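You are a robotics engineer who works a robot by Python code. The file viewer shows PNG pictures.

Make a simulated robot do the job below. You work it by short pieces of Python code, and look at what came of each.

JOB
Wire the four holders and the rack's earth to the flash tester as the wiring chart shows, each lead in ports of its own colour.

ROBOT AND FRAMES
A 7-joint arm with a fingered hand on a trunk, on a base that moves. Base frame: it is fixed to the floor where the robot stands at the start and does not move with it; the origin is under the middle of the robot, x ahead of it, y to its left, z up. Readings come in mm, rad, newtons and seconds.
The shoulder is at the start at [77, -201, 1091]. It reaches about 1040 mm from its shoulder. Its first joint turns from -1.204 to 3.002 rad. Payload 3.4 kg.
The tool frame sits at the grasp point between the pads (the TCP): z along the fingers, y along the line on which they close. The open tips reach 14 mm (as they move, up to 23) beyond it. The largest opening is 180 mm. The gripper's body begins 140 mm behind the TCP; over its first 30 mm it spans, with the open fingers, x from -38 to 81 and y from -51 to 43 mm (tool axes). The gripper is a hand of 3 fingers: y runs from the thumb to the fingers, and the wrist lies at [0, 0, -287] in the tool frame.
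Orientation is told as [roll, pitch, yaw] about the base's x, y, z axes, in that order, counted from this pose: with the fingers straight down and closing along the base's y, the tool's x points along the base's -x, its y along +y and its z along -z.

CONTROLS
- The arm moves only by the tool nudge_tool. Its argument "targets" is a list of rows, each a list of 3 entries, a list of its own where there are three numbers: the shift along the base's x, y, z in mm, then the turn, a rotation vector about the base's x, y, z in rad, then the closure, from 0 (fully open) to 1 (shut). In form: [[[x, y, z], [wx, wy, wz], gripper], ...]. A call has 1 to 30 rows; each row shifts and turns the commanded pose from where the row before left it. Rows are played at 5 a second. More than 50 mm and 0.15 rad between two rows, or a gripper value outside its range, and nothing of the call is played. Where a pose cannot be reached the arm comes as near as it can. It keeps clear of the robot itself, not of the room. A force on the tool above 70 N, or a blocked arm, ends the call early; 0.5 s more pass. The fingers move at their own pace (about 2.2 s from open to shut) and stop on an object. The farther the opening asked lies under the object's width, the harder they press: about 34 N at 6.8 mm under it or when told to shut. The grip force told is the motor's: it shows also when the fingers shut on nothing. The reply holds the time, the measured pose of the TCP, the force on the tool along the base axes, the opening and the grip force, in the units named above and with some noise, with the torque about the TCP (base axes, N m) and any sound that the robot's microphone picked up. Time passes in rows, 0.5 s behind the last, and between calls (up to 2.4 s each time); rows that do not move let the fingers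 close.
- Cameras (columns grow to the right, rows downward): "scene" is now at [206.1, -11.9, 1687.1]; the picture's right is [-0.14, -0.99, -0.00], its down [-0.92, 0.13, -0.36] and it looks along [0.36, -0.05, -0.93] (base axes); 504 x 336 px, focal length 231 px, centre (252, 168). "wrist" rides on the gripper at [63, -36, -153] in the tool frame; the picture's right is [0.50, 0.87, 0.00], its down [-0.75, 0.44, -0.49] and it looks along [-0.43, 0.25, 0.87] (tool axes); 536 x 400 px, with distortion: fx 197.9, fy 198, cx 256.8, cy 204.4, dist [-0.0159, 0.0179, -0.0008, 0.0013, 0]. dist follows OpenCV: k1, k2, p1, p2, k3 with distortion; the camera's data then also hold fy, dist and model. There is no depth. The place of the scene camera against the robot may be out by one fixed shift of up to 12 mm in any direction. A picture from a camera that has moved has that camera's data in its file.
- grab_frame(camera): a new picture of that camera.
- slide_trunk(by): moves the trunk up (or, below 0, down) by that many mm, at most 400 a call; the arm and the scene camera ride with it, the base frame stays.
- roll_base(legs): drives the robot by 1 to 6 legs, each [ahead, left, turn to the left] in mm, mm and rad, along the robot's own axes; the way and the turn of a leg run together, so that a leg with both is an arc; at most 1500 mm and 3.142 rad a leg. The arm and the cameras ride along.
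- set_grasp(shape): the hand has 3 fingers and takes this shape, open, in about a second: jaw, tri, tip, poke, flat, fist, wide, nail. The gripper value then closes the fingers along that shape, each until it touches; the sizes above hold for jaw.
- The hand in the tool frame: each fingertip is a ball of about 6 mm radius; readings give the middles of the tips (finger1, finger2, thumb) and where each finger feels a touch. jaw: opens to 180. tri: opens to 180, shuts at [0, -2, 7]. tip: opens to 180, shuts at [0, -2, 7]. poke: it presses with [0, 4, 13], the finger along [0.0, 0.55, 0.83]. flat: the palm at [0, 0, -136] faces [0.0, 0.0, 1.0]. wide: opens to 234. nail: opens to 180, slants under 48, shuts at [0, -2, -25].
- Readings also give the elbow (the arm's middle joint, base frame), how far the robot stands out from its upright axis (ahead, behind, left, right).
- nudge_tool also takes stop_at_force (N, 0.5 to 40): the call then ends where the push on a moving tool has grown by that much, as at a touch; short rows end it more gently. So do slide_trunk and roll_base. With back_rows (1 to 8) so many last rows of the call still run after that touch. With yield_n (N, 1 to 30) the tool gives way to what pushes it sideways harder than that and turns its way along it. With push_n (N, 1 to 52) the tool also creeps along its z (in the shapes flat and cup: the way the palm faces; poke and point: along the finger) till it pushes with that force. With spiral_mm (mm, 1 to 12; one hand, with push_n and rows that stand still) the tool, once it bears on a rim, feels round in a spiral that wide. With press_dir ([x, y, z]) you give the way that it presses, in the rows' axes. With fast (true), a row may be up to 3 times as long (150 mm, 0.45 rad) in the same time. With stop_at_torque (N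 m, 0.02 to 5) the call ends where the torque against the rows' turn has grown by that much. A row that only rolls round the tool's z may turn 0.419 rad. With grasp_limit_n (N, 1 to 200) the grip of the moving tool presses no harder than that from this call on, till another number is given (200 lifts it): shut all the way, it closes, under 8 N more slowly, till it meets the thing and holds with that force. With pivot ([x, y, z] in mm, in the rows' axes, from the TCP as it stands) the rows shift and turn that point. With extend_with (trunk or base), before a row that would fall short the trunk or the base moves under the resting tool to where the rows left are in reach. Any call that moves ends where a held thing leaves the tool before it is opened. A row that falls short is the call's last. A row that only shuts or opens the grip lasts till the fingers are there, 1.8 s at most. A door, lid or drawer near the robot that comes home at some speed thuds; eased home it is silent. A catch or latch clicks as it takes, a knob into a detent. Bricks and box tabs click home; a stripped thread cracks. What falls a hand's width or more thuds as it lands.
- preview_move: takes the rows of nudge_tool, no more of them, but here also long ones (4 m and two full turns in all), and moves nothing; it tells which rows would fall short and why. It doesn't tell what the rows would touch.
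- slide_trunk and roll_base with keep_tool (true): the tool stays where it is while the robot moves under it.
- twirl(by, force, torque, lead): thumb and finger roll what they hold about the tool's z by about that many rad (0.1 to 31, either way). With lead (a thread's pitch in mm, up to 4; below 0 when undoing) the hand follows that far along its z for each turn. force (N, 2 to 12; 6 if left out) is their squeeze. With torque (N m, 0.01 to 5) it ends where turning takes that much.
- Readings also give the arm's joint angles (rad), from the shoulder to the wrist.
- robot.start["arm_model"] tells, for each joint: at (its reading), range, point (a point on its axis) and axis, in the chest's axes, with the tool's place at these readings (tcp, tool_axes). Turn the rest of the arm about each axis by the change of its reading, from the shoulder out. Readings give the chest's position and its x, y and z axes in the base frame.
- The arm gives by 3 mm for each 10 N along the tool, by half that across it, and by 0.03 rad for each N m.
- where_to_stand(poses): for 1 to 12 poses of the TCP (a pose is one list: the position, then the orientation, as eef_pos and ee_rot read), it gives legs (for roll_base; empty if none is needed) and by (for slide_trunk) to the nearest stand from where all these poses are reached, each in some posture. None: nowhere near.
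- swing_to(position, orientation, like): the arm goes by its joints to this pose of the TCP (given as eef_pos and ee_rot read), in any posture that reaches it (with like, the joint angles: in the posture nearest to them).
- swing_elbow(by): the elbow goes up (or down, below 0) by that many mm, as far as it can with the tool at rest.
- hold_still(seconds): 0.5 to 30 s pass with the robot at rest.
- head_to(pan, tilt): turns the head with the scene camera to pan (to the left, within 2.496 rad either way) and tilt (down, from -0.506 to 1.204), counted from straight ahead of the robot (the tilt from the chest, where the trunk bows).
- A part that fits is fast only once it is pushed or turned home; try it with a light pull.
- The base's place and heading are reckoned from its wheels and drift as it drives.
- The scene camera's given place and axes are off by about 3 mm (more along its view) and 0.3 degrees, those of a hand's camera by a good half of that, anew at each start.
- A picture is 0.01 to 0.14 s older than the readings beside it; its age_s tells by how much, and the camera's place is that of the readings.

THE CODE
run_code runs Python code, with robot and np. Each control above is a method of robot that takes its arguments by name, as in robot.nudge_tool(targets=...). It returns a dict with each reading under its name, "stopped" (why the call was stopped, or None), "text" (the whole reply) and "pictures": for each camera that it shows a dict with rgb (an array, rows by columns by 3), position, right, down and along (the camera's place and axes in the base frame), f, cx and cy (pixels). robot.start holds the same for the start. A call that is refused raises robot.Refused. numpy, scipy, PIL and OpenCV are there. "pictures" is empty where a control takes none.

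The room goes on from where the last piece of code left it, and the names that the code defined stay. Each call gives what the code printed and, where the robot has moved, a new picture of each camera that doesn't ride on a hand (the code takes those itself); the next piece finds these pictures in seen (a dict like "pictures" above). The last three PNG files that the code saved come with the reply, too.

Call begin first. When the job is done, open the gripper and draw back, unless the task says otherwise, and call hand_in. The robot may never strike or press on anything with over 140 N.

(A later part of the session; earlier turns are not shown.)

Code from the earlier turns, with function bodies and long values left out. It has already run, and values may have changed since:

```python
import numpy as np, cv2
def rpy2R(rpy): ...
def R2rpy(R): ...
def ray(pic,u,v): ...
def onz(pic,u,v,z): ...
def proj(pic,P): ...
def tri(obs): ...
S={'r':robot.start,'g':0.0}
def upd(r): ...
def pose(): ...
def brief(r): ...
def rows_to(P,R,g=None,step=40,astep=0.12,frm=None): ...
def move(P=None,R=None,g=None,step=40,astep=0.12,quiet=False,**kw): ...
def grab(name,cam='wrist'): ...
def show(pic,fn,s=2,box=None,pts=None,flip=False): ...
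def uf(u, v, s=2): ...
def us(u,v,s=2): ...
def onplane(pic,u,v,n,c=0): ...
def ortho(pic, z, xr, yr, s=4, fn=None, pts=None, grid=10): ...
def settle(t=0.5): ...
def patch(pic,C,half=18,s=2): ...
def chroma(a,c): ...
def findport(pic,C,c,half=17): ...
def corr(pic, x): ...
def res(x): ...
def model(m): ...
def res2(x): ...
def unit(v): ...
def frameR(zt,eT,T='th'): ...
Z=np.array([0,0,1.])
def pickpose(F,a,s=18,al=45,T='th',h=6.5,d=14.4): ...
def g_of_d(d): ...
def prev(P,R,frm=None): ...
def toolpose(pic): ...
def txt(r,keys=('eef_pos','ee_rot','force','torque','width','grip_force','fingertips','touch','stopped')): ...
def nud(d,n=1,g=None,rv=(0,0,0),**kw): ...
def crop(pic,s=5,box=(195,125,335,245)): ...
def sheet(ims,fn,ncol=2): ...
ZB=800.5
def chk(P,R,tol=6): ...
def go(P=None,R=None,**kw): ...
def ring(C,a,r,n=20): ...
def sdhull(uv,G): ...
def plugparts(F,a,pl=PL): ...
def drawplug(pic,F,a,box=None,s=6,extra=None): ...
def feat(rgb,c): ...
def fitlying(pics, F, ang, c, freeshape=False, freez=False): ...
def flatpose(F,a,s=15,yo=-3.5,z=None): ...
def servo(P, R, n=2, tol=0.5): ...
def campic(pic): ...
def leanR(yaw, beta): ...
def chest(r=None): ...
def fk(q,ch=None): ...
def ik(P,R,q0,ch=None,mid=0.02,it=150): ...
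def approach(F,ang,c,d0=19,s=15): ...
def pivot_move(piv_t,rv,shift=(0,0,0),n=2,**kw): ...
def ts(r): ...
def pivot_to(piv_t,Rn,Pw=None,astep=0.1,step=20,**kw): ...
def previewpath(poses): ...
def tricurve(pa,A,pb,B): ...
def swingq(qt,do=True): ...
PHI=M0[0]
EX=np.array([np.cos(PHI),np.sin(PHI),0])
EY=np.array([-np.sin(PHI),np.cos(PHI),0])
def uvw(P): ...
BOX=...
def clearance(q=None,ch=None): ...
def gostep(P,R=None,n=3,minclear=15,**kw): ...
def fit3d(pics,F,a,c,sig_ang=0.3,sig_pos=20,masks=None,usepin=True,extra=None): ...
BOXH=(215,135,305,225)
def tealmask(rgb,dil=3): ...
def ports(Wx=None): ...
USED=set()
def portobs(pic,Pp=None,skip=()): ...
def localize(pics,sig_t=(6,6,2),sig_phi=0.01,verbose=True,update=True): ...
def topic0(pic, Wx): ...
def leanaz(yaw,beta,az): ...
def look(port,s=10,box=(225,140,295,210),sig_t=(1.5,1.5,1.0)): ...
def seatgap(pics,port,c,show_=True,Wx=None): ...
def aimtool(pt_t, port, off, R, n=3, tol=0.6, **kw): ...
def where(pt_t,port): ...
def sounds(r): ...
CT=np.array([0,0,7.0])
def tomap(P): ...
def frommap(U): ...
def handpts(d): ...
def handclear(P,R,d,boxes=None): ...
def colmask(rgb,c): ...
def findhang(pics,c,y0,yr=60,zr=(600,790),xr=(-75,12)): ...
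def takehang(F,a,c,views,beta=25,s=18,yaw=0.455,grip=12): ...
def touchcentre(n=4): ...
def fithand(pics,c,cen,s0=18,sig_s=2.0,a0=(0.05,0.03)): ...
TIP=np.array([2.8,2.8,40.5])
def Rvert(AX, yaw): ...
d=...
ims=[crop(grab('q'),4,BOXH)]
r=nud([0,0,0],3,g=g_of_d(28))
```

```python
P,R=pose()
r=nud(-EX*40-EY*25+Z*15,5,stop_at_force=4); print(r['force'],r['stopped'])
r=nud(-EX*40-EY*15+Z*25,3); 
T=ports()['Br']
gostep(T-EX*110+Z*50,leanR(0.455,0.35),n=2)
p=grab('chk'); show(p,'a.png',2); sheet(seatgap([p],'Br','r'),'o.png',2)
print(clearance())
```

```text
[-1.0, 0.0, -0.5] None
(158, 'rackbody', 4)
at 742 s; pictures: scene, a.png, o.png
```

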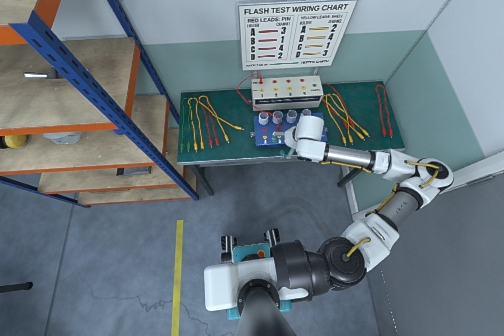

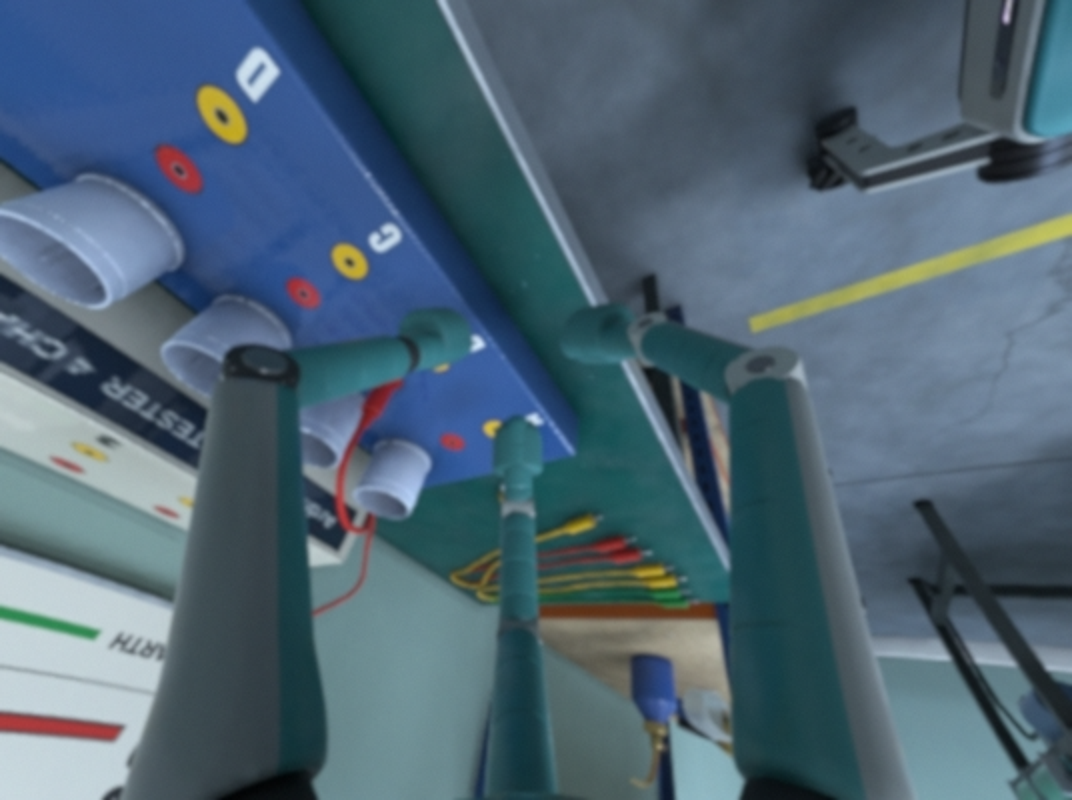

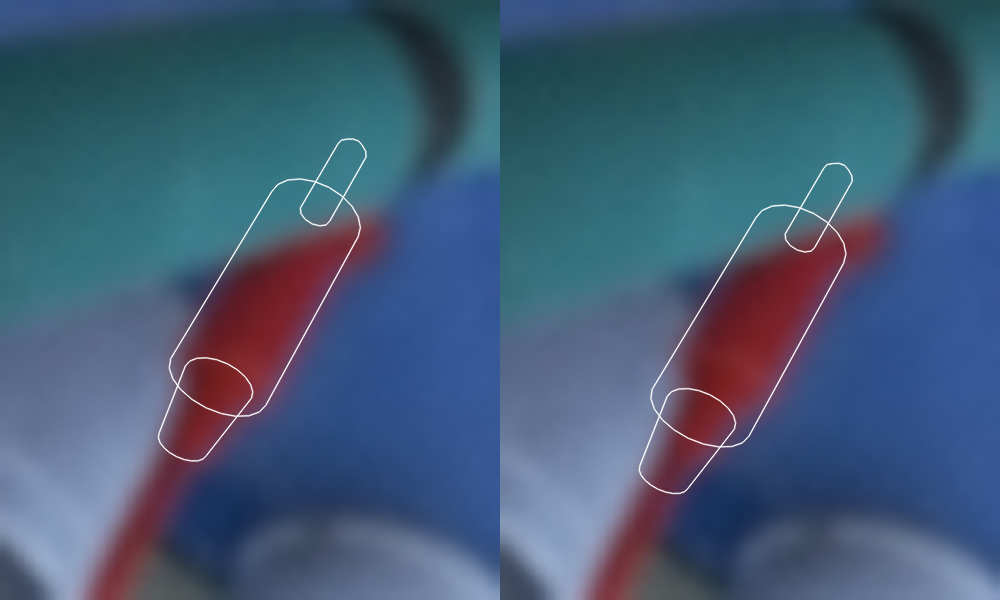

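```python
print(BOX); print(S['r']['elbow'], S['r'].keys())
P,R=pose()
gostep(P+[0,0,110],rpy2R([0,0,0.455]),n=2,g=g_of_d(60))
gostep([500,270,980],rpy2R([0,0,0.2]),n=3)
p=grab('L1'); show(p,'a.png',2,flip=True); ortho(p,ZB+4,(380,800),(100,500),2.5,'o.png',grid=20); print(S['r']['elbow'],S['r']['joints'] if 'joints' in S['r'] else None)
```

```text
{'bench': ([374, -585, 770], [790, 510, 801]), 'rack': ([540, -130, 800], [590, 125, 892]), 'tester': ([643, -190, 800], [762, 140, 901]), 'chart': ([765.5, -260, 948], [800, 190, 1260]), 'wall': ([790, -2000, 0], [900, 2000, 2500]), 'shelf': ([390, 562, 0], [800, 1500, 2000]), 'sidewall': ([300, -700, 0], [900, -600, 2500]), 'rackbody': ([425, -200, 800], [600, 138, 837])}
[91.3, -336.1, 1164.5] dict_keys(['stopped', 'text', 'time', 'eef_pos', 'ee_rot', 'force', 'torque', 'width', 'grip_force', 'shape', 'fingertips', 'joint angles', 'elbow', "joints allow a turn about the tool's z of", 'trunk travel left (down, up)', 'robot x, y, heading', 'stands out', 'chest position', 'chest axes', 'head pan, tilt', 'pictures'])
[288.2, -33.6, 1231.0] None
at 748 s; pictures: scene, a.png, o.png
```

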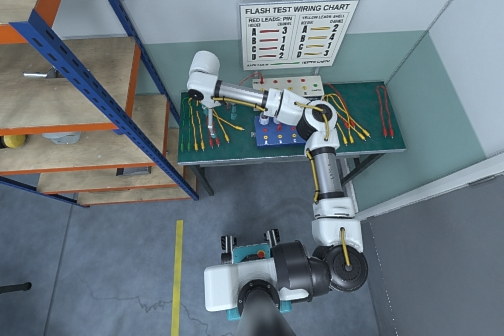

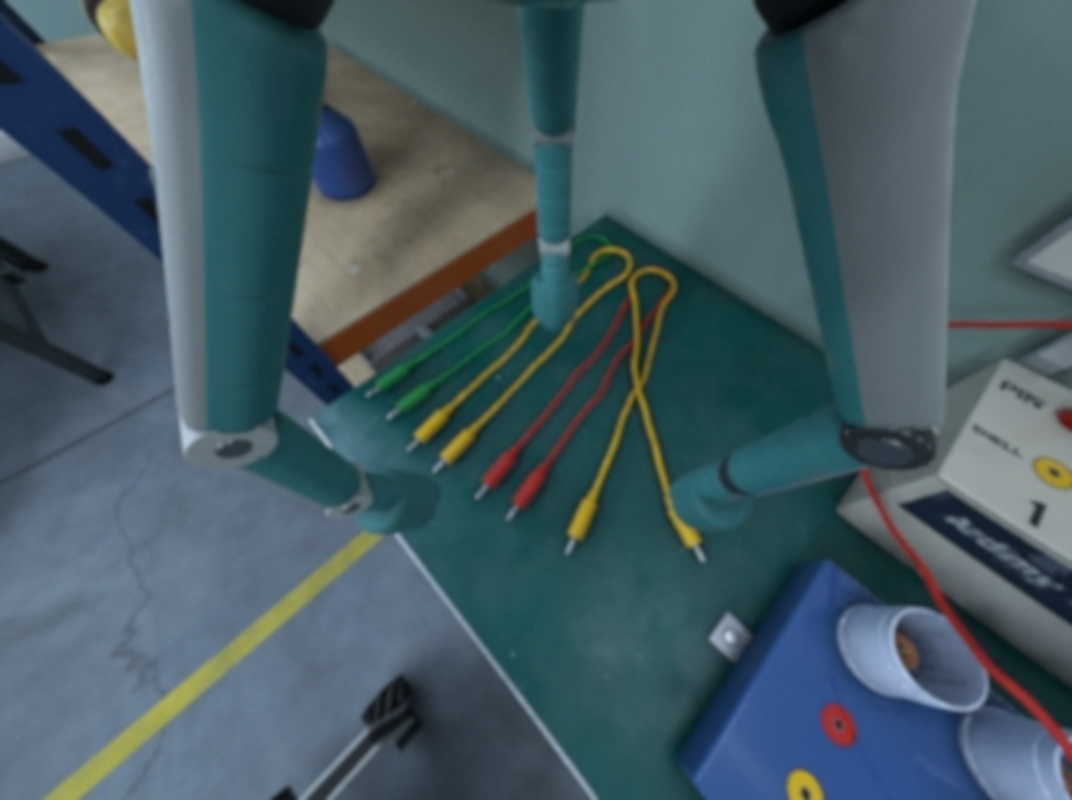

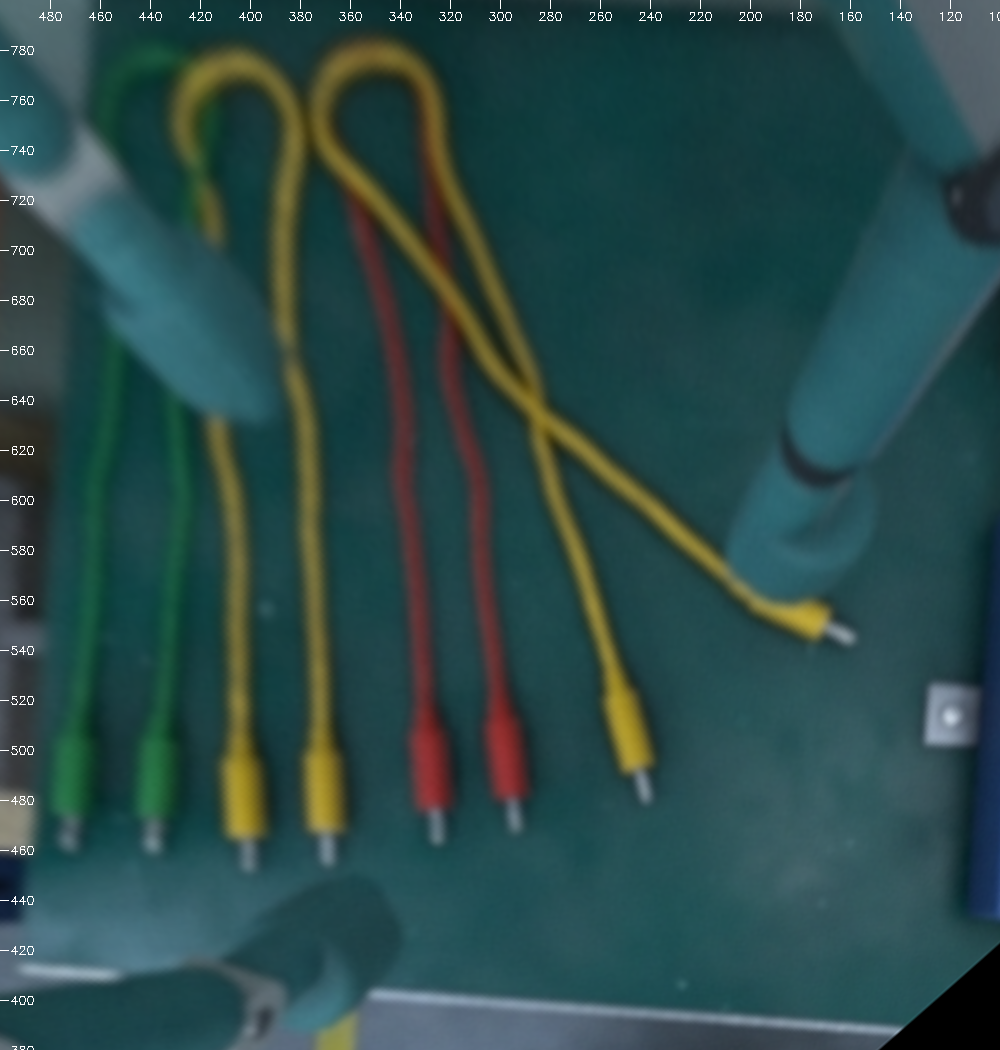

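```python
F,a,x,e=fitlying([p],[491,246],np.pi+0.22,'y'); print(F,a,e)
P,R=flatpose(F,a); gostep(P+[0,0,90],R,n=2,g=g_of_d(30))
F,a,ims=approach(F,x[2],'y')
sheet(ims,'o.png',2)
```

```text
[492.807 244.809 807.   ] [-0.967 -0.253  0.   ] 0.29557840348534825
far fit [492.293 244.257   3.396] 0.34
near fit [492.969 244.988   3.395] 0.37
err [-0.497 -0.405  5.565]
eef_pos [506.3, 249.9, 815.2] | ee_rot [0.001, 0.001, 0.255] | force [0.0, -0.2, 1.3] | torque [0.01, -0.01, 0.0] | width 25.2 | grip_force 0.0 | fingertips [[15.9, 9.5, 7.1], [-16.9, 8.8, 6.7], [-0.8, -19.2, 7.1]] | touch [None, [-16.8, 8.7, 15.8], None] | stopped stopped in row 11: the force on the tool changed by as much as was asked; the commanded pose now lies on the row's line, as far along as the tool got
err [-0.603 -1.329 -0.646]
at 758 s; pictures: scene, o.png
```

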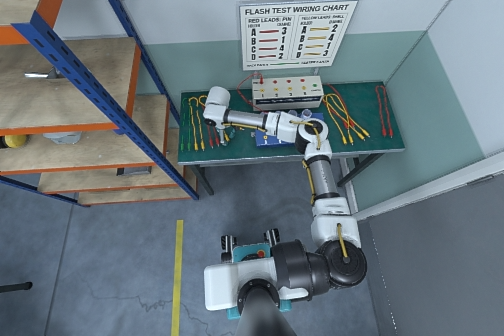

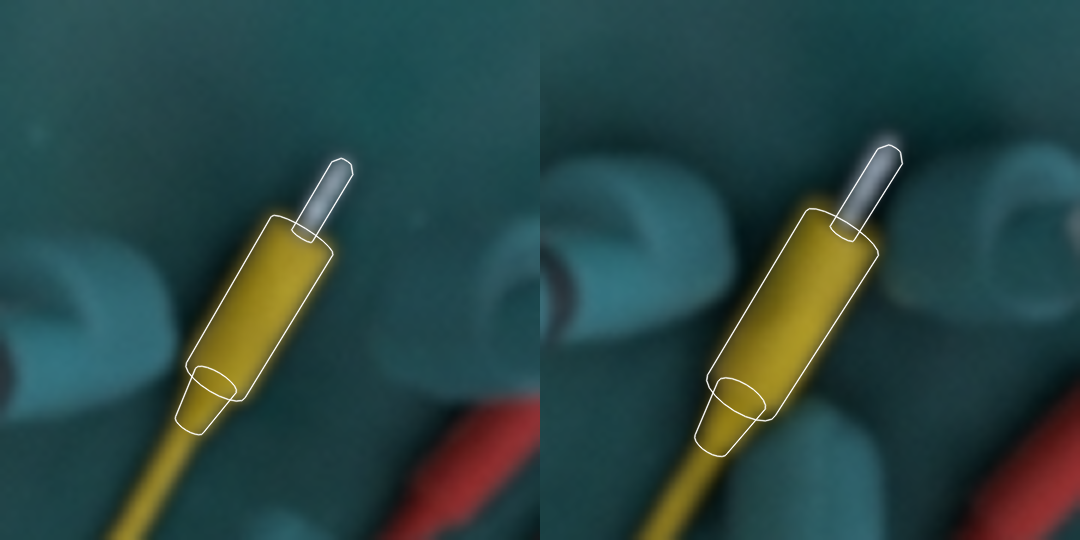

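```python
def held(r): return r['width']>7 and r.get('touch') and sum(t is not None for t in r['touch'])>=2
def flatclose():
    r=nud([0,0,0],3,g=1.0,grasp_limit_n=3,push_n=4); ts(r); im=crop(grab('q'),5,BOXH)
    r=nud([0,0,9],6); ts(r); return r,[im,crop(grab('q'),5,BOXH)]
r,ims=flatclose()
if held(r):
    P,R=pose(); v=tomap(P)[1]
    Pt=frommap([374-10,v-10,P[2]+2]); r=move(Pt,rpy2R([0,0,PHI+0.1]),step=12,quiet=True); ts(r); ims.append(crop(grab('q'),5,BOXH))
sheet(ims,'o.png',3); show(grab('q'),'a.png',2,flip=True)
```

```text
F [0.3, 1.0, 2.0] w 11.5 gf 2.4 tips [[7, 7, 7], [-5, 5, 7], [0, -14, 6]] touch [[7.3, 0.9, 8.8], [-4.7, 0.7, 8.3], [0.3, -10.6, 7.9]] 
F [0.2, 1.0, -0.9] w 11.4 gf 2.6 tips [[7, 7, 7], [-4, 5, 7], [0, -14, 6]] touch [[6.1, 2.1, 8.0], [-3.0, 1.6, 8.1], [0.1, -10.6, 7.7]] 
F [0.2, -0.4, -0.2] w 11.4 gf 3.1 tips [[7, 7, 7], [-4, 5, 7], [0, -14, 6]] touch [[6.4, 1.6, 7.2], [-3.1, 0.4, 7.8], [-0.2, -11.0, 8.3]]
at 765 s; pictures: scene, o.png, a.png
```

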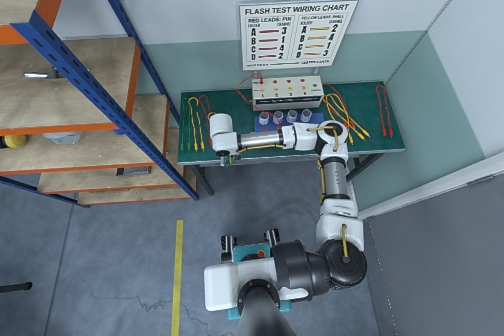

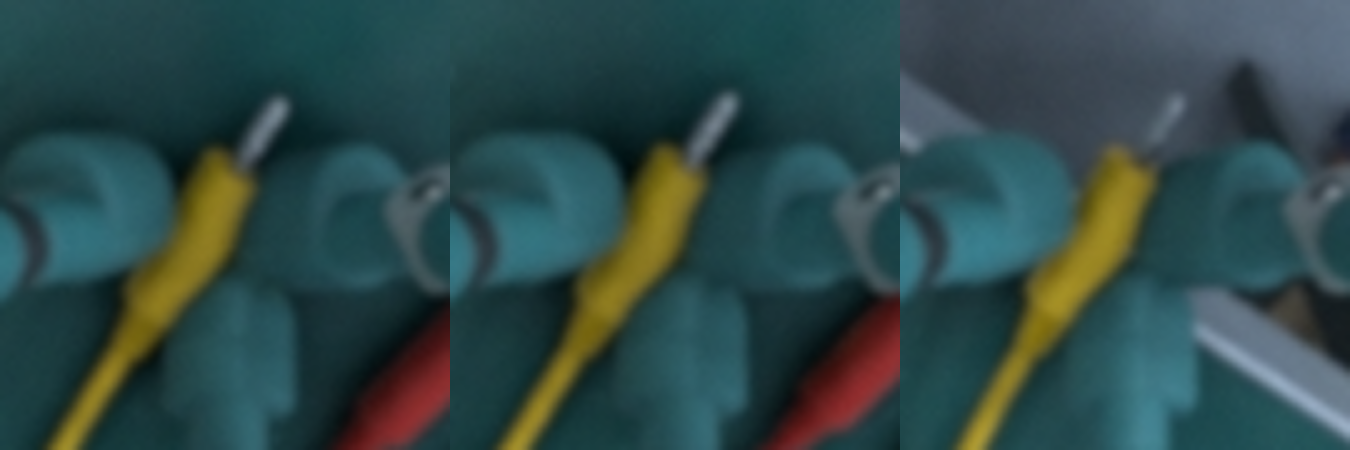

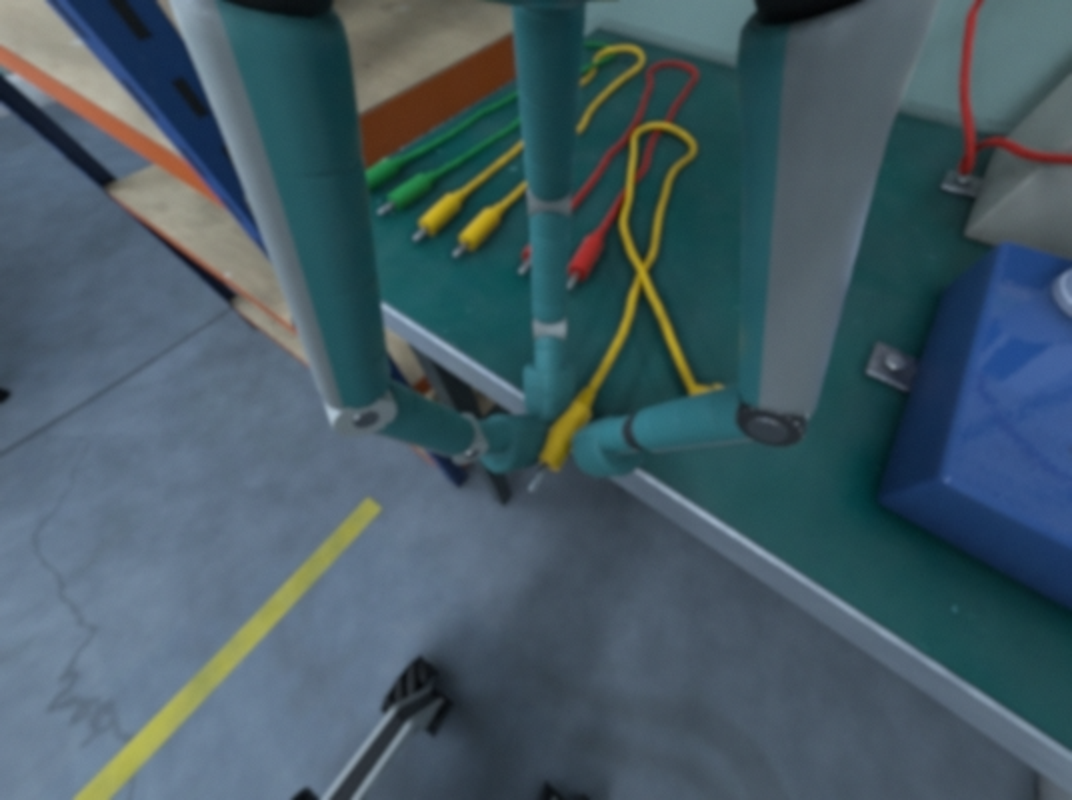

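```python
def hang(v,beta=0.6,nu=-28,nz=-22,s=15):
    Rh=leanR(PHI,beta); N=frommap([374+nu,v,ZB+nz]); C=N+Rh[:,0]*(40-s); Ph=C-Rh@CT
    P,R=pose(); Pm=frommap([374+nu-22,v,P[2]]); 
    r=move(Pm,leanR(PHI,0.15),step=10,astep=0.06,quiet=True); ts(r)
    r=move(Ph,Rh,step=8,astep=0.07,quiet=True); ts(r); im=crop(grab('q'),5,BOXH)
    nud([0,0,0],2,g=g_of_d(14)); r=nud([0,0,0],3,g=g_of_d(26)); sounds(r)
    r=nud(-EX*25+Z*25,3); settle(1.5); return im
def hangviews(y,c):
    gostep([305,y,860],leanR(0.5,0.15),n=1,g=g_of_d(40)); settle(0.5); pa=grab('ha')
    gostep([300,y+10,800],leanR(-0.3,0.3),n=2); settle(0.5); pb=grab('hb')
    localize([pa,pb])
    F,sc=findhang([pa,pb],c,y); print('found',F,round(sc,2),'u',tomap(F))
    F,a,e=fit3d([pa,pb],F,-Z,c,sig_ang=0.1,usepin=False,masks=[~tealmask(v['rgb'],1) if c!='g' else None for v in (pa,pb)]); print(F,a,round(e,2))
    sheet([drawplug(pa,F,a),drawplug(pb,F,a)],'o.png',2); show(pa,'a.png',1.5,flip=True)
    return F,a,[pa,pb]
v=tomap(pose()[0])[1]
im=hang(v)
y=frommap([340,v,800])[1]
F,a,views=hangviews(y,'y')
```

```text
F [0.3, -0.3, -0.4] w 11.4 gf 3.2 tips [[7, 7, 7], [-4, 5, 7], [0, -14, 6]] touch [[6.8, 1.9, 8.9], [-1.9, 2.4, 7.1], [-0.2, -11.4, 7.7]] 
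F [-0.4, -0.1, -0.5] w 11.4 gf 3.1 tips [[7, 6, 8], [-4, 5, 7], [0, -14, 6]] touch [[5.3, 2.4, 7.9], [-3.2, 1.8, 7.9], [0.3, -11.4, 7.7]] 
ports [[], []] shift [0. 0. 0. 0.] rms px None
found [373.861 304.235 765.142] 0.12 u [351.    331.842 764.   ]
[370.549 300.284 760.017] [-0.15  -0.337 -0.929] 1.0
at 782 s; pictures: scene, o.png, a.png
```

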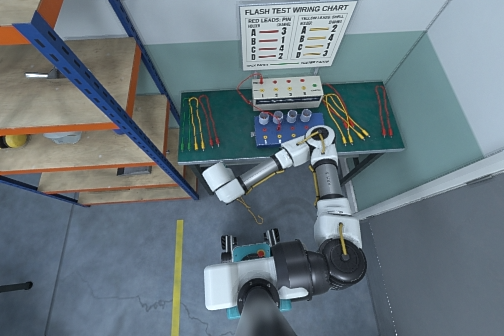

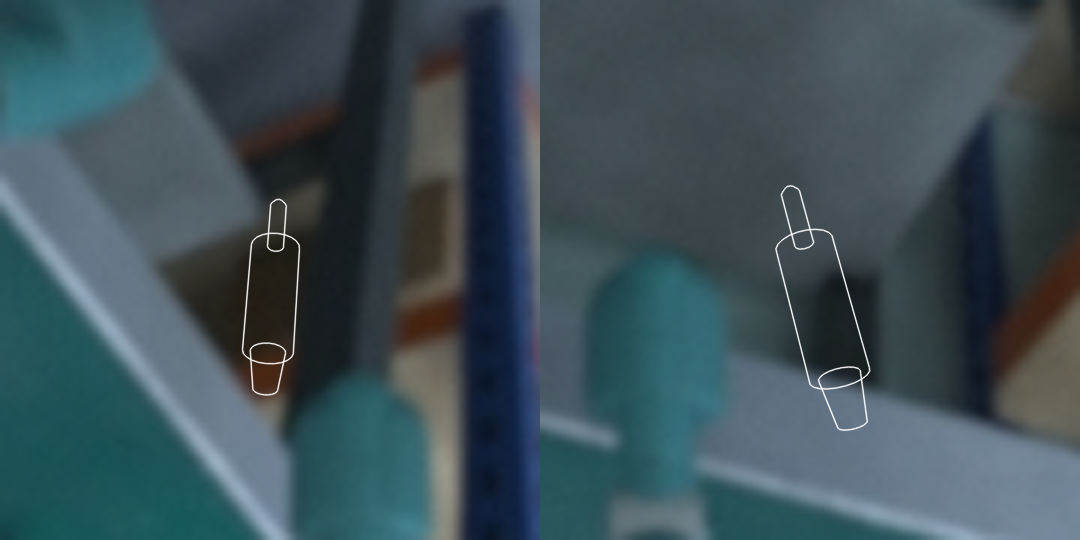

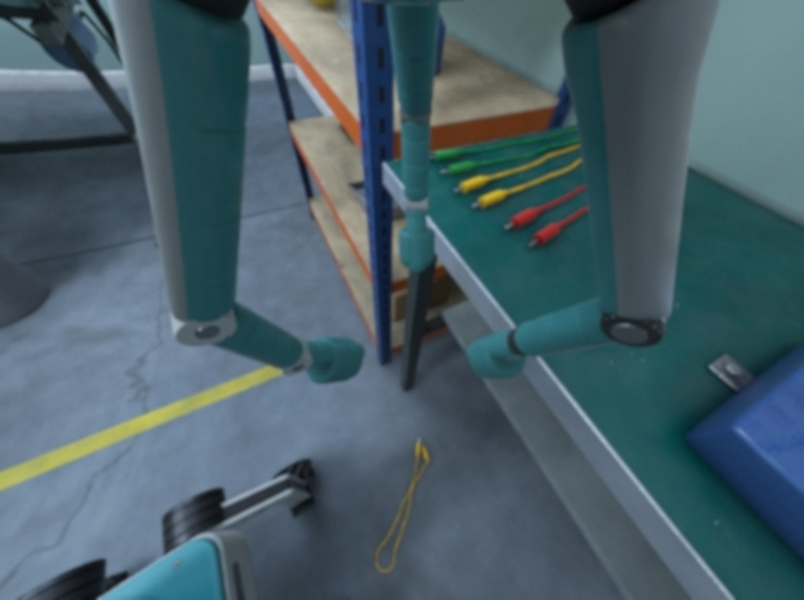

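```python
r=S['r']; print(r['trunk travel left (down, up)'], r['robot x, y, heading'], r['stands out'], r['chest position'], r['chest axes'], r['head pan, tilt'], r['joint angles'])
pa,pb=views
ortho(pa,4,(100,600),(-50,450),2,'o.png',grid=20)
sc=seen['scene']; ortho(sc,4,(100,600),(-50,450),2,'b.png',grid=20)
for P in ([350,200,15],[300,150,15]):
    for yaw in (0,1.5,-1.5,3.1):
        w=robot.where_to_stand(poses=[P+[0,0,yaw]]); print(P,yaw,{k:v for k,v in w.items() if k not in('pictures',)})
```

```text
[-317.0, 226.0] [-132.0, 198.7, -0.008] [493.0, 286.0, 270.0, 353.0] [-111.4, 197.4, 1211.5] [[0.9982, -0.0062, -0.0604], [0.0063, 1.0, 0.0022], [0.0603, -0.0026, 0.9982]] [-0.136, 1.201] [1.393, 0.272, -1.829, 2.208, 0.967, -1.653, 0.714]
[350, 200, 15] 0 {'stopped': None, 'text': 'legs: [[225.0, 75.0, 0.0]]\nby: -300.0', 'legs': [[225.0, 75.0, 0.0]], 'by': -300.0}
[350, 200, 15] 1.5 {'stopped': None, 'text': 'legs: [[225.0, 75.0, 0.0]]\nby: -300.0', 'legs': [[225.0, 75.0, 0.0]], 'by': -300.0}
[350, 200, 15] -1.5 {'stopped': None, 'text': 'legs: [[225.0, 150.0, 0.0]]\nby: -300.0', 'legs': [[225.0, 150.0, 0.0]], 'by': -300.0}
[350, 200, 15] 3.1 {'stopped': None, 'text': 'legs: [[150.0, 150.0, 0.0]]\nby: -300.0', 'legs': [[150.0, 150.0, 0.0]], 'by': -300.0}
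[300, 150, 15] 0 {'stopped': None, 'text': 'legs: [[75.0, 75.0, 0.0], [0.0, 0.0, 0.262]]\nby: -300.0', 'legs': [[75.0, 75.0, 0.0], [0.0, 0.0, 0.262]], 'by': -300.0}
[300, 150, 15] 1.5 {'stopped': None, 'text': 'legs: [[150.0, 75.0, 0.0]]\nby: -300.0', 'legs': [[150.0, 75.0, 0.0]], 'by': -300.0}
[300, 150, 15] -1.5 {'stopped': None, 'text': 'legs: [[150.0, 75.0, 0.0]]\nby: -300.0', 'legs': [[150.0, 75.0, 0.0]], 'by': -300.0}
[300, 150, 15] 3.1 {'stopped': None, 'text': 'legs: [[150.0, 75.0, 0.0]]\nby: -300.0', 'legs': [[150.0, 75.0, 0.0]], 'by': -300.0}
at 782 s; pictures: scene, o.png, b.png
```

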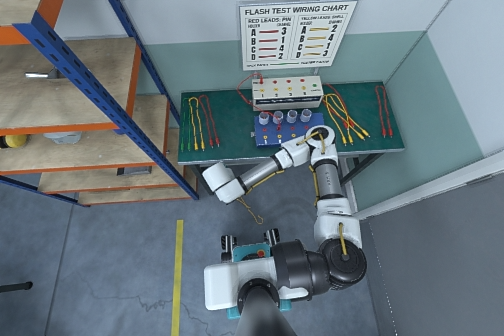

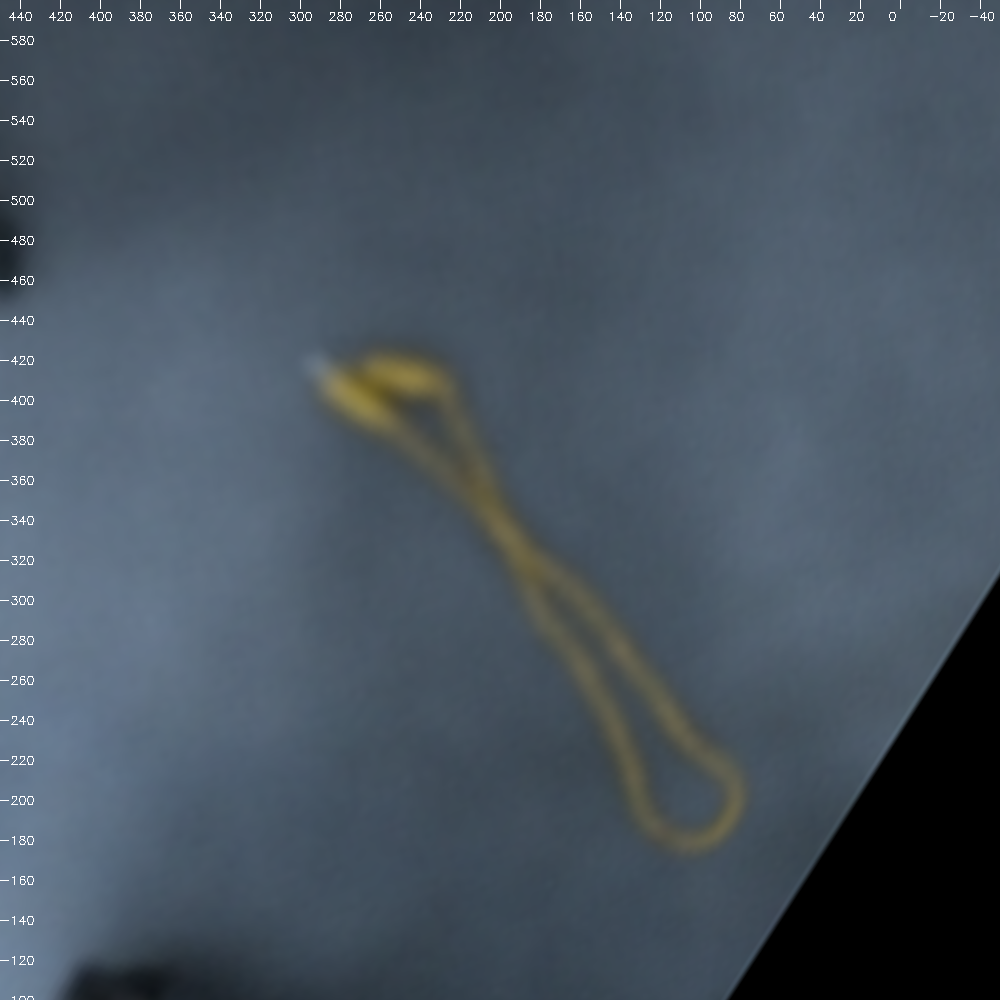

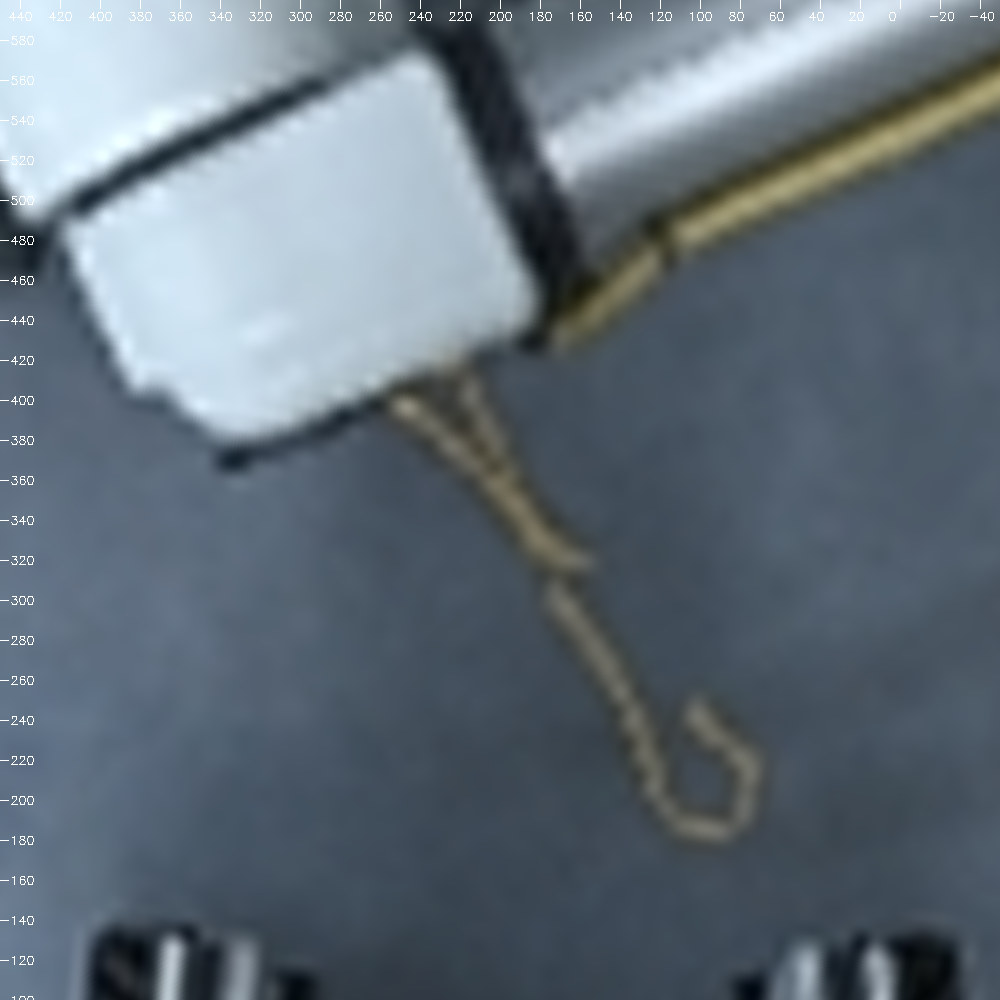

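```python
def st():
    r=S['r']; print('tcp',r['eef_pos'],r['ee_rot'],'elbow',r['elbow'],'q',r['joint angles'],'chest',r['chest position'],'base',r['robot x, y, heading'],'out',r['stands out'],'clr',clearance(),'F',r['force'])
gostep([240,150,760],rpy2R([0,0,0.4]),n=3); st()
for i in range(3):
    r=upd(robot.slide_trunk(by=-60)); st(); print(r['stopped'])
    if clearance()[0]<50: break
```

```text
tcp [240.4, 150.1, 760.8] [-0.002, -0.001, 0.397] elbow [226.5, -202.7, 1140.7] q [1.445, 0.623, -1.939, 2.358, 1.117, -1.36, -0.161] chest [-111.9, 195.6, 1211.1] base [-132.0, 198.7, -0.008] out [440.0, 287.0, 270.0, 482.0] clr (135, 'bench', 4) F [0.1, 0.0, 0.2]
tcp [239.6, 149.3, 702.1] [0.0, 0.0, 0.397] elbow [204.9, -212.8, 1000.7] q [1.215, 0.661, -1.66, 2.4, 1.038, -1.599, -0.225] chest [-95.5, 196.2, 1149.8] base [-131.7, 198.6, -0.008] out [428.0, 287.0, 270.0, 485.0] clr (107, 'bench', 4) F [0.7, -0.3, 1.0]
None
tcp [240.6, 150.1, 642.8] [0.0, -0.001, 0.397] elbow [199.0, -209.5, 885.0] q [1.094, 0.651, -1.503, 2.456, 0.956, -1.754, -0.246] chest [-71.2, 197.0, 1091.7] base [-131.7, 198.6, -0.008] out [428.0, 287.0, 270.0, 480.0] clr (99, 'bench', 4) F [-0.4, -0.1, 0.4]
None
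tcp [241.4, 149.6, 581.6] [0.0, 0.0, 0.399] elbow [173.0, -188.6, 753.4] q [0.92, 0.588, -1.3, 2.513, 0.824, -1.969, -0.319] chest [-40.1, 195.9, 1029.9] base [-131.9, 198.7, -0.008] out [429.0, 286.0, 270.0, 466.0] clr (88, 'bench', 3) F [0.2, 1.2, -0.7]
None
at 789 s; pictures: scene
```

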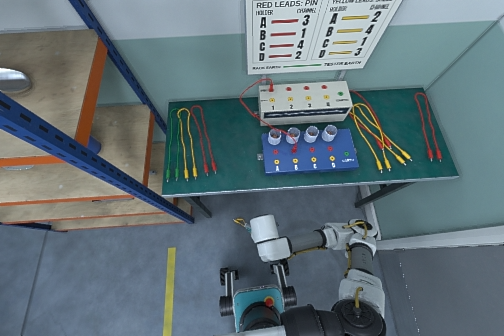

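```python
gostep([215,130,480],rpy2R([0,0,0.4]),n=2); st()
for i in range(2):
    r=upd(robot.slide_trunk(by=-60)); st(); print(r['stopped'])
    if clearance()[0]<50: break
P,R=pose()
for tgt in ([190,110,150],[185,105,15]):
  for yaw in (0.4,1.57,-1.57):
    pv=robot.preview_move(targets=[[(np.array(tgt)-P).tolist(),[0,0,yaw-0.4],float(S['g'])]]); print(tgt,yaw,pv['text'])
show(grab('fl'),'a.png',2,flip=True)
```

```text
tcp [216.1, 128.5, 481.1] [0.002, -0.007, 0.401] elbow [141.9, -228.4, 760.9] q [0.871, 0.709, -1.559, 2.386, 0.572, -1.663, -0.358] chest [-40.3, 196.0, 1029.8] base [-132.0, 198.7, -0.008] out [402.0, 287.0, 270.0, 497.0] clr (114, 'bench', 3) F [-0.3, 1.0, -0.4]
tcp [214.1, 132.8, 419.9] [0.002, -0.003, 0.399] elbow [117.9, -217.5, 660.5] q [0.766, 0.674, -1.422, 2.436, 0.44, -1.787, -0.433] chest [-6.6, 196.4, 970.8] base [-131.9, 198.7, -0.008] out [432.0, 286.0, 270.0, 490.0] clr (124, 'bench', 3) F [-0.2, -0.1, 0.1]
None
tcp [213.6, 132.2, 361.7] [0.002, -0.008, 0.401] elbow [99.8, -209.3, 581.2] q [0.721, 0.646, -1.36, 2.471, 0.295, -1.852, -0.497] chest [27.5, 196.5, 910.2] base [-131.8, 198.7, -0.008] out [535.0, 286.0, 270.0, 482.0] clr (151, 'bench', 3) F [0.7, 0.0, 0.2]
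None
[190, 110, 150] 0.4 every row is in reach
fingertips at the last pose, as now bent (base frame): [[150.0, 113.0, 141.0], [214.0, 141.0, 142.0], [205.0, 72.0, 142.0]]
[190, 110, 150] 1.57 every row is in reach
fingertips at the last pose, as now bent (base frame): [[170.0, 74.0, 141.0], [170.0, 144.0, 142.0], [230.0, 109.0, 142.0]]
[190, 110, 150] -1.57 every row is in reach
fingertips at the last pose, as now bent (base frame): [[210.0, 144.0, 141.0], [210.0, 74.0, 142.0], [150.0, 109.0, 142.0]]
[185, 105, 15] 0.4 every row is in reach
fingertips at the last pose, as now bent (base frame): [[145.0, 108.0, 6.0], [209.0, 136.0, 7.0], [200.0, 67.0, 7.0]]
[185, 105, 15] 1.57 every row is in reach
fingertips at the last pose, as now bent (base frame): [[165.0, 69.0, 6.0], [165.0, 139.0, 7.0], [225.0, 104.0, 7.0]]
[185, 105, 15] -1.57 every row is in reach
fingertips at the last pose, as now bent (base frame): [[205.0, 139.0, 6.0], [205.0, 69.0, 7.0], [145.0, 104.0, 7.0]]
at 795 s; pictures: scene, a.png
```

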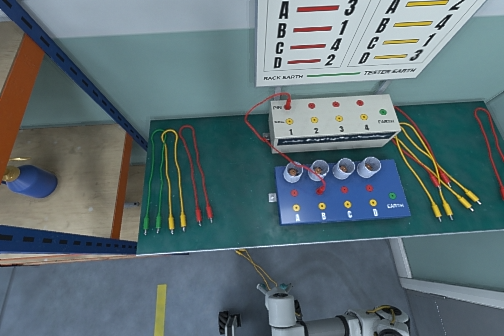

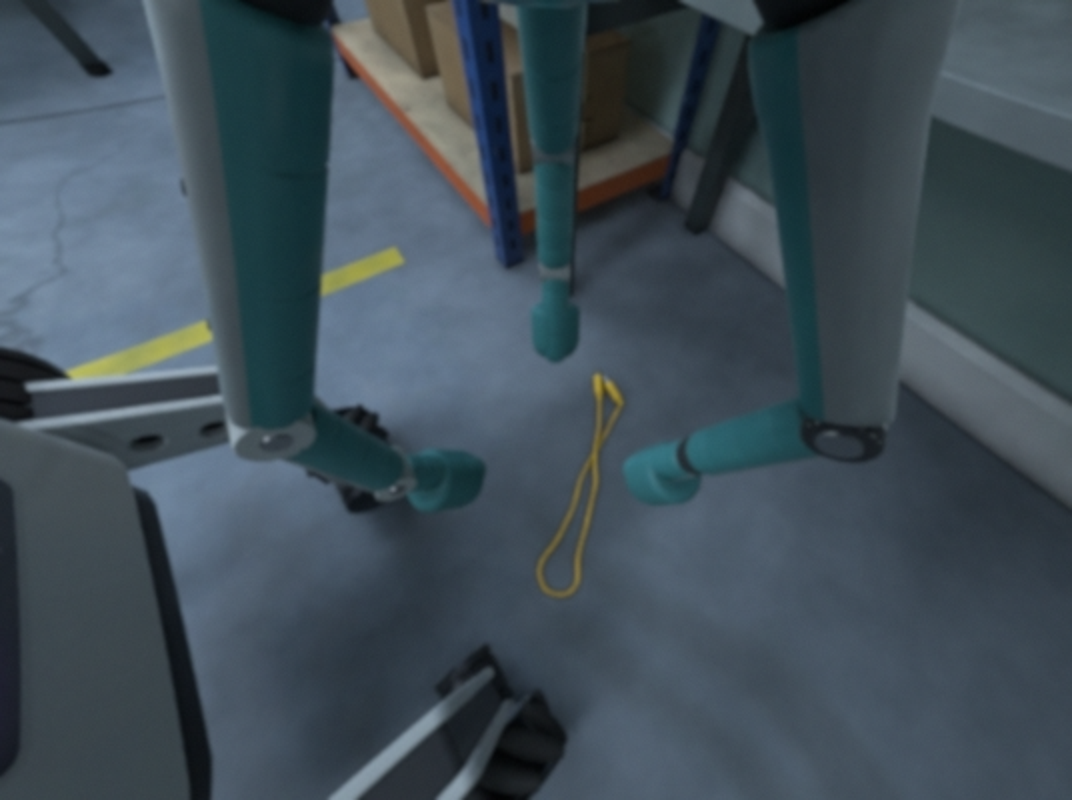

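```python
def cordat(pic,xy,c,z,rad=12,s=3):
    xy=np.array(xy[:2],float)
    for it in range(3):
        g=np.arange(-rad,rad+.01,1/s); X,Y=np.meshgrid(xy[0]+g,xy[1]+g,indexing='ij'); Q=np.stack([X.ravel(),Y.ravel(),np.full(X.size,z)],1); Q=Q[np.hypot(*(Q[:,:2]-xy).T)<rad]
        uv=proj(pic,Q).astype(np.float32); px=cv2.remap(np.ascontiguousarray(pic['rgb']),uv[:,0:1].copy(),uv[:,1:2].copy(),cv2.INTER_LINEAR)[:,0]
        f=feat(px,c); lo,hi=np.percentile(f,40),np.percentile(f,98); w=np.clip((f-lo)/(hi-lo)-0.4,0,1)
        m=(Q[:,:2]*w[:,None]).sum(0)/w.sum(); C=((Q[:,:2]-m).T*w)@(Q[:,:2]-m)/w.sum(); ev,V=np.linalg.eigh(C); t=V[:,1]; n=V[:,0]
        xy=xy+n*((m-xy)@n)
    return xy,t,np.sqrt(ev),hi-lo
gostep([230,105,90],rpy2R([0,0,0.5]),n=3,g=g_of_d(40)); st()
p=grab('fl'); show(p,'a.png',2,flip=True); ortho(p,2.2,(140,340),(30,230),4,'o.png',grid=10)
```

```text
Traceback (most recent call last):
  File "code117", line 11, in <module>
    gostep([230,105,90],rpy2R([0,0,0.5]),n=3,g=g_of_d(40)); st()
    ~~~~~~^^^^^^^^^^^^^^^^^^^^^^^^^^^^^^^^^^^^^^^^^^^^^^^^
  File "code69", line 19, in gostep
    r=go(p0+(np.array(P)-p0)*i/n,Rot.from_rotvec(rv*i/n).as_matrix()@Ra,**kw)
  File "code19", line 8, in go
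    kw.setdefault('quiet',True); r=move(P,R,**kw); chk(P,R); return r
                                                   ~~~^^^^^
  File "code19", line 5, in chk
    if e>tol or ea>0.04: raise RuntimeError(f'short by {e:.1f} mm {ea:.3f} rad; stop={S["r"]["stopped"]} joints={S["r"]["joint angles"]}')
                         ^^^^^^^^^^^^^^^^^^^^^^^^^^^^^^^^^^^^^^^^^^^^^^^^^^^^^^^^^^^^^^^^^^^^^^^^^^^^^^^^^^^^^^^^^^^^^^^^^^^^^^^^^^^^^^^^^
RuntimeError: short by 6.4 mm 0.008 rad; stop=None joints=[0.67, 0.639, -1.415, 1.972, 0.206, -1.361, -0.653]
at 797 s; pictures: scene
```

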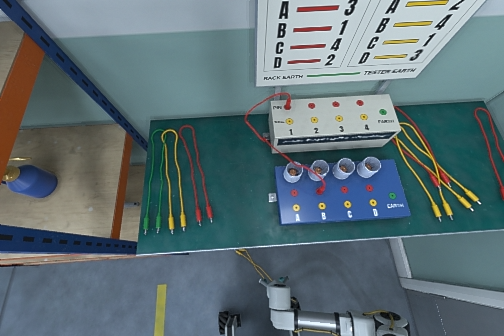

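```python
st(); print(S['r']['text']); r=settle(0.5); st()
r=move([230,105,90],rpy2R([0,0,0.5]),step=20,quiet=True,stop_at_force=8); st(); print(r['text'][:300])
p=grab('fl'); show(p,'a.png',2,flip=True); ortho(p,2.2,(140,340),(30,230),4,'o.png',grid=10)
```

```text
tcp [218.4, 115.2, 182.1] [-0.002, -0.005, 0.474] elbow [81.1, -207.0, 575.9] q [0.67, 0.639, -1.415, 1.972, 0.206, -1.361, -0.653] chest [27.3, 196.5, 910.1] base [-132.0, 198.7, -0.008] out [535.0, 286.0, 270.0, 478.0] clr (246, 'bench', 0) F [-1.1, 0.2, -0.7]
time: 797.4
eef_pos: [218.4, 115.2, 182.1]
ee_rot: [-0.002, -0.005, 0.474]
force: [-1.1, 0.2, -0.7]
torque: [-0.04, -0.01, -0.02]
width: 67.7
grip_force: 0.0
shape: tri
fingertips: [[35.0, 20.6, 7.7], [-35.9, 20.7, 6.3], [0.5, -40.1, 7.1]]
joint angles: [0.67, 0.639, -1.415, 1.972, 0.206, -1.361, -0.653]
elbow: [81.1, -207.0, 575.9]
joints allow a turn about the tool's z of: [3.316, -3.142]
trunk travel left (down, up): [-17.0, 526.0]
robot x, y, heading: [-132.0, 198.7, -0.008]
stands out: [535.0, 286.0, 270.0, 478.0]
chest position: [27.3, 196.5, 910.1]
chest axes: [[0.8495, -0.0035, -0.5276], [0.0063, 1.0, 0.0035], [0.5275, -0.0063, 0.8495]]
head pan, tilt: [-0.136, 1.201]
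tcp [218.7, 115.1, 182.1] [-0.002, -0.005, 0.474] elbow [82.1, -206.9, 575.1] q [0.67, 0.639, -1.414, 1.972, 0.206, -1.361, -0.653] chest [27.3, 196.5, 910.1] base [-132.0, 198.7, -0.008] out [535.0, 286.0, 270.0, 478.0] clr (246, 'bench', 0) F [-0.3, -0.4, -0.5]
tcp [234.4, 104.5, 87.6] [0.003, -0.004, 0.502] elbow [87.2, -178.2, 561.8] q [0.684, 0.548, -1.424, 1.637, 0.225, -1.121, -0.735] chest [27.3, 196.6, 910.1] base [-132.0, 198.7, -0.008] out [535.0, 286.0, 270.0, 451.0] clr (245, 'bench', 0) F [-0.2, -0.5, 0.2]
time: 802.4
eef_pos: [234.4, 104.5, 87.6]
ee_rot: [0.003, -0.004, 0.502]
force: [-0.2, -0.5, 0.2]
torque: [0.02, 0.01, 0.0]
width: 67.7
grip_force: 0.1
shape: tri
fingertips: [[35.0, 20.6, 7.7], [-35.9, 20.7, 6.3], [0.5, -40.1, 7.1]]
joint angles: [0.684, 0.548, -1.424, 1.637, 0.225, -1.121, -0.735]
at 802 s; pictures: scene, a.png, o.png
```

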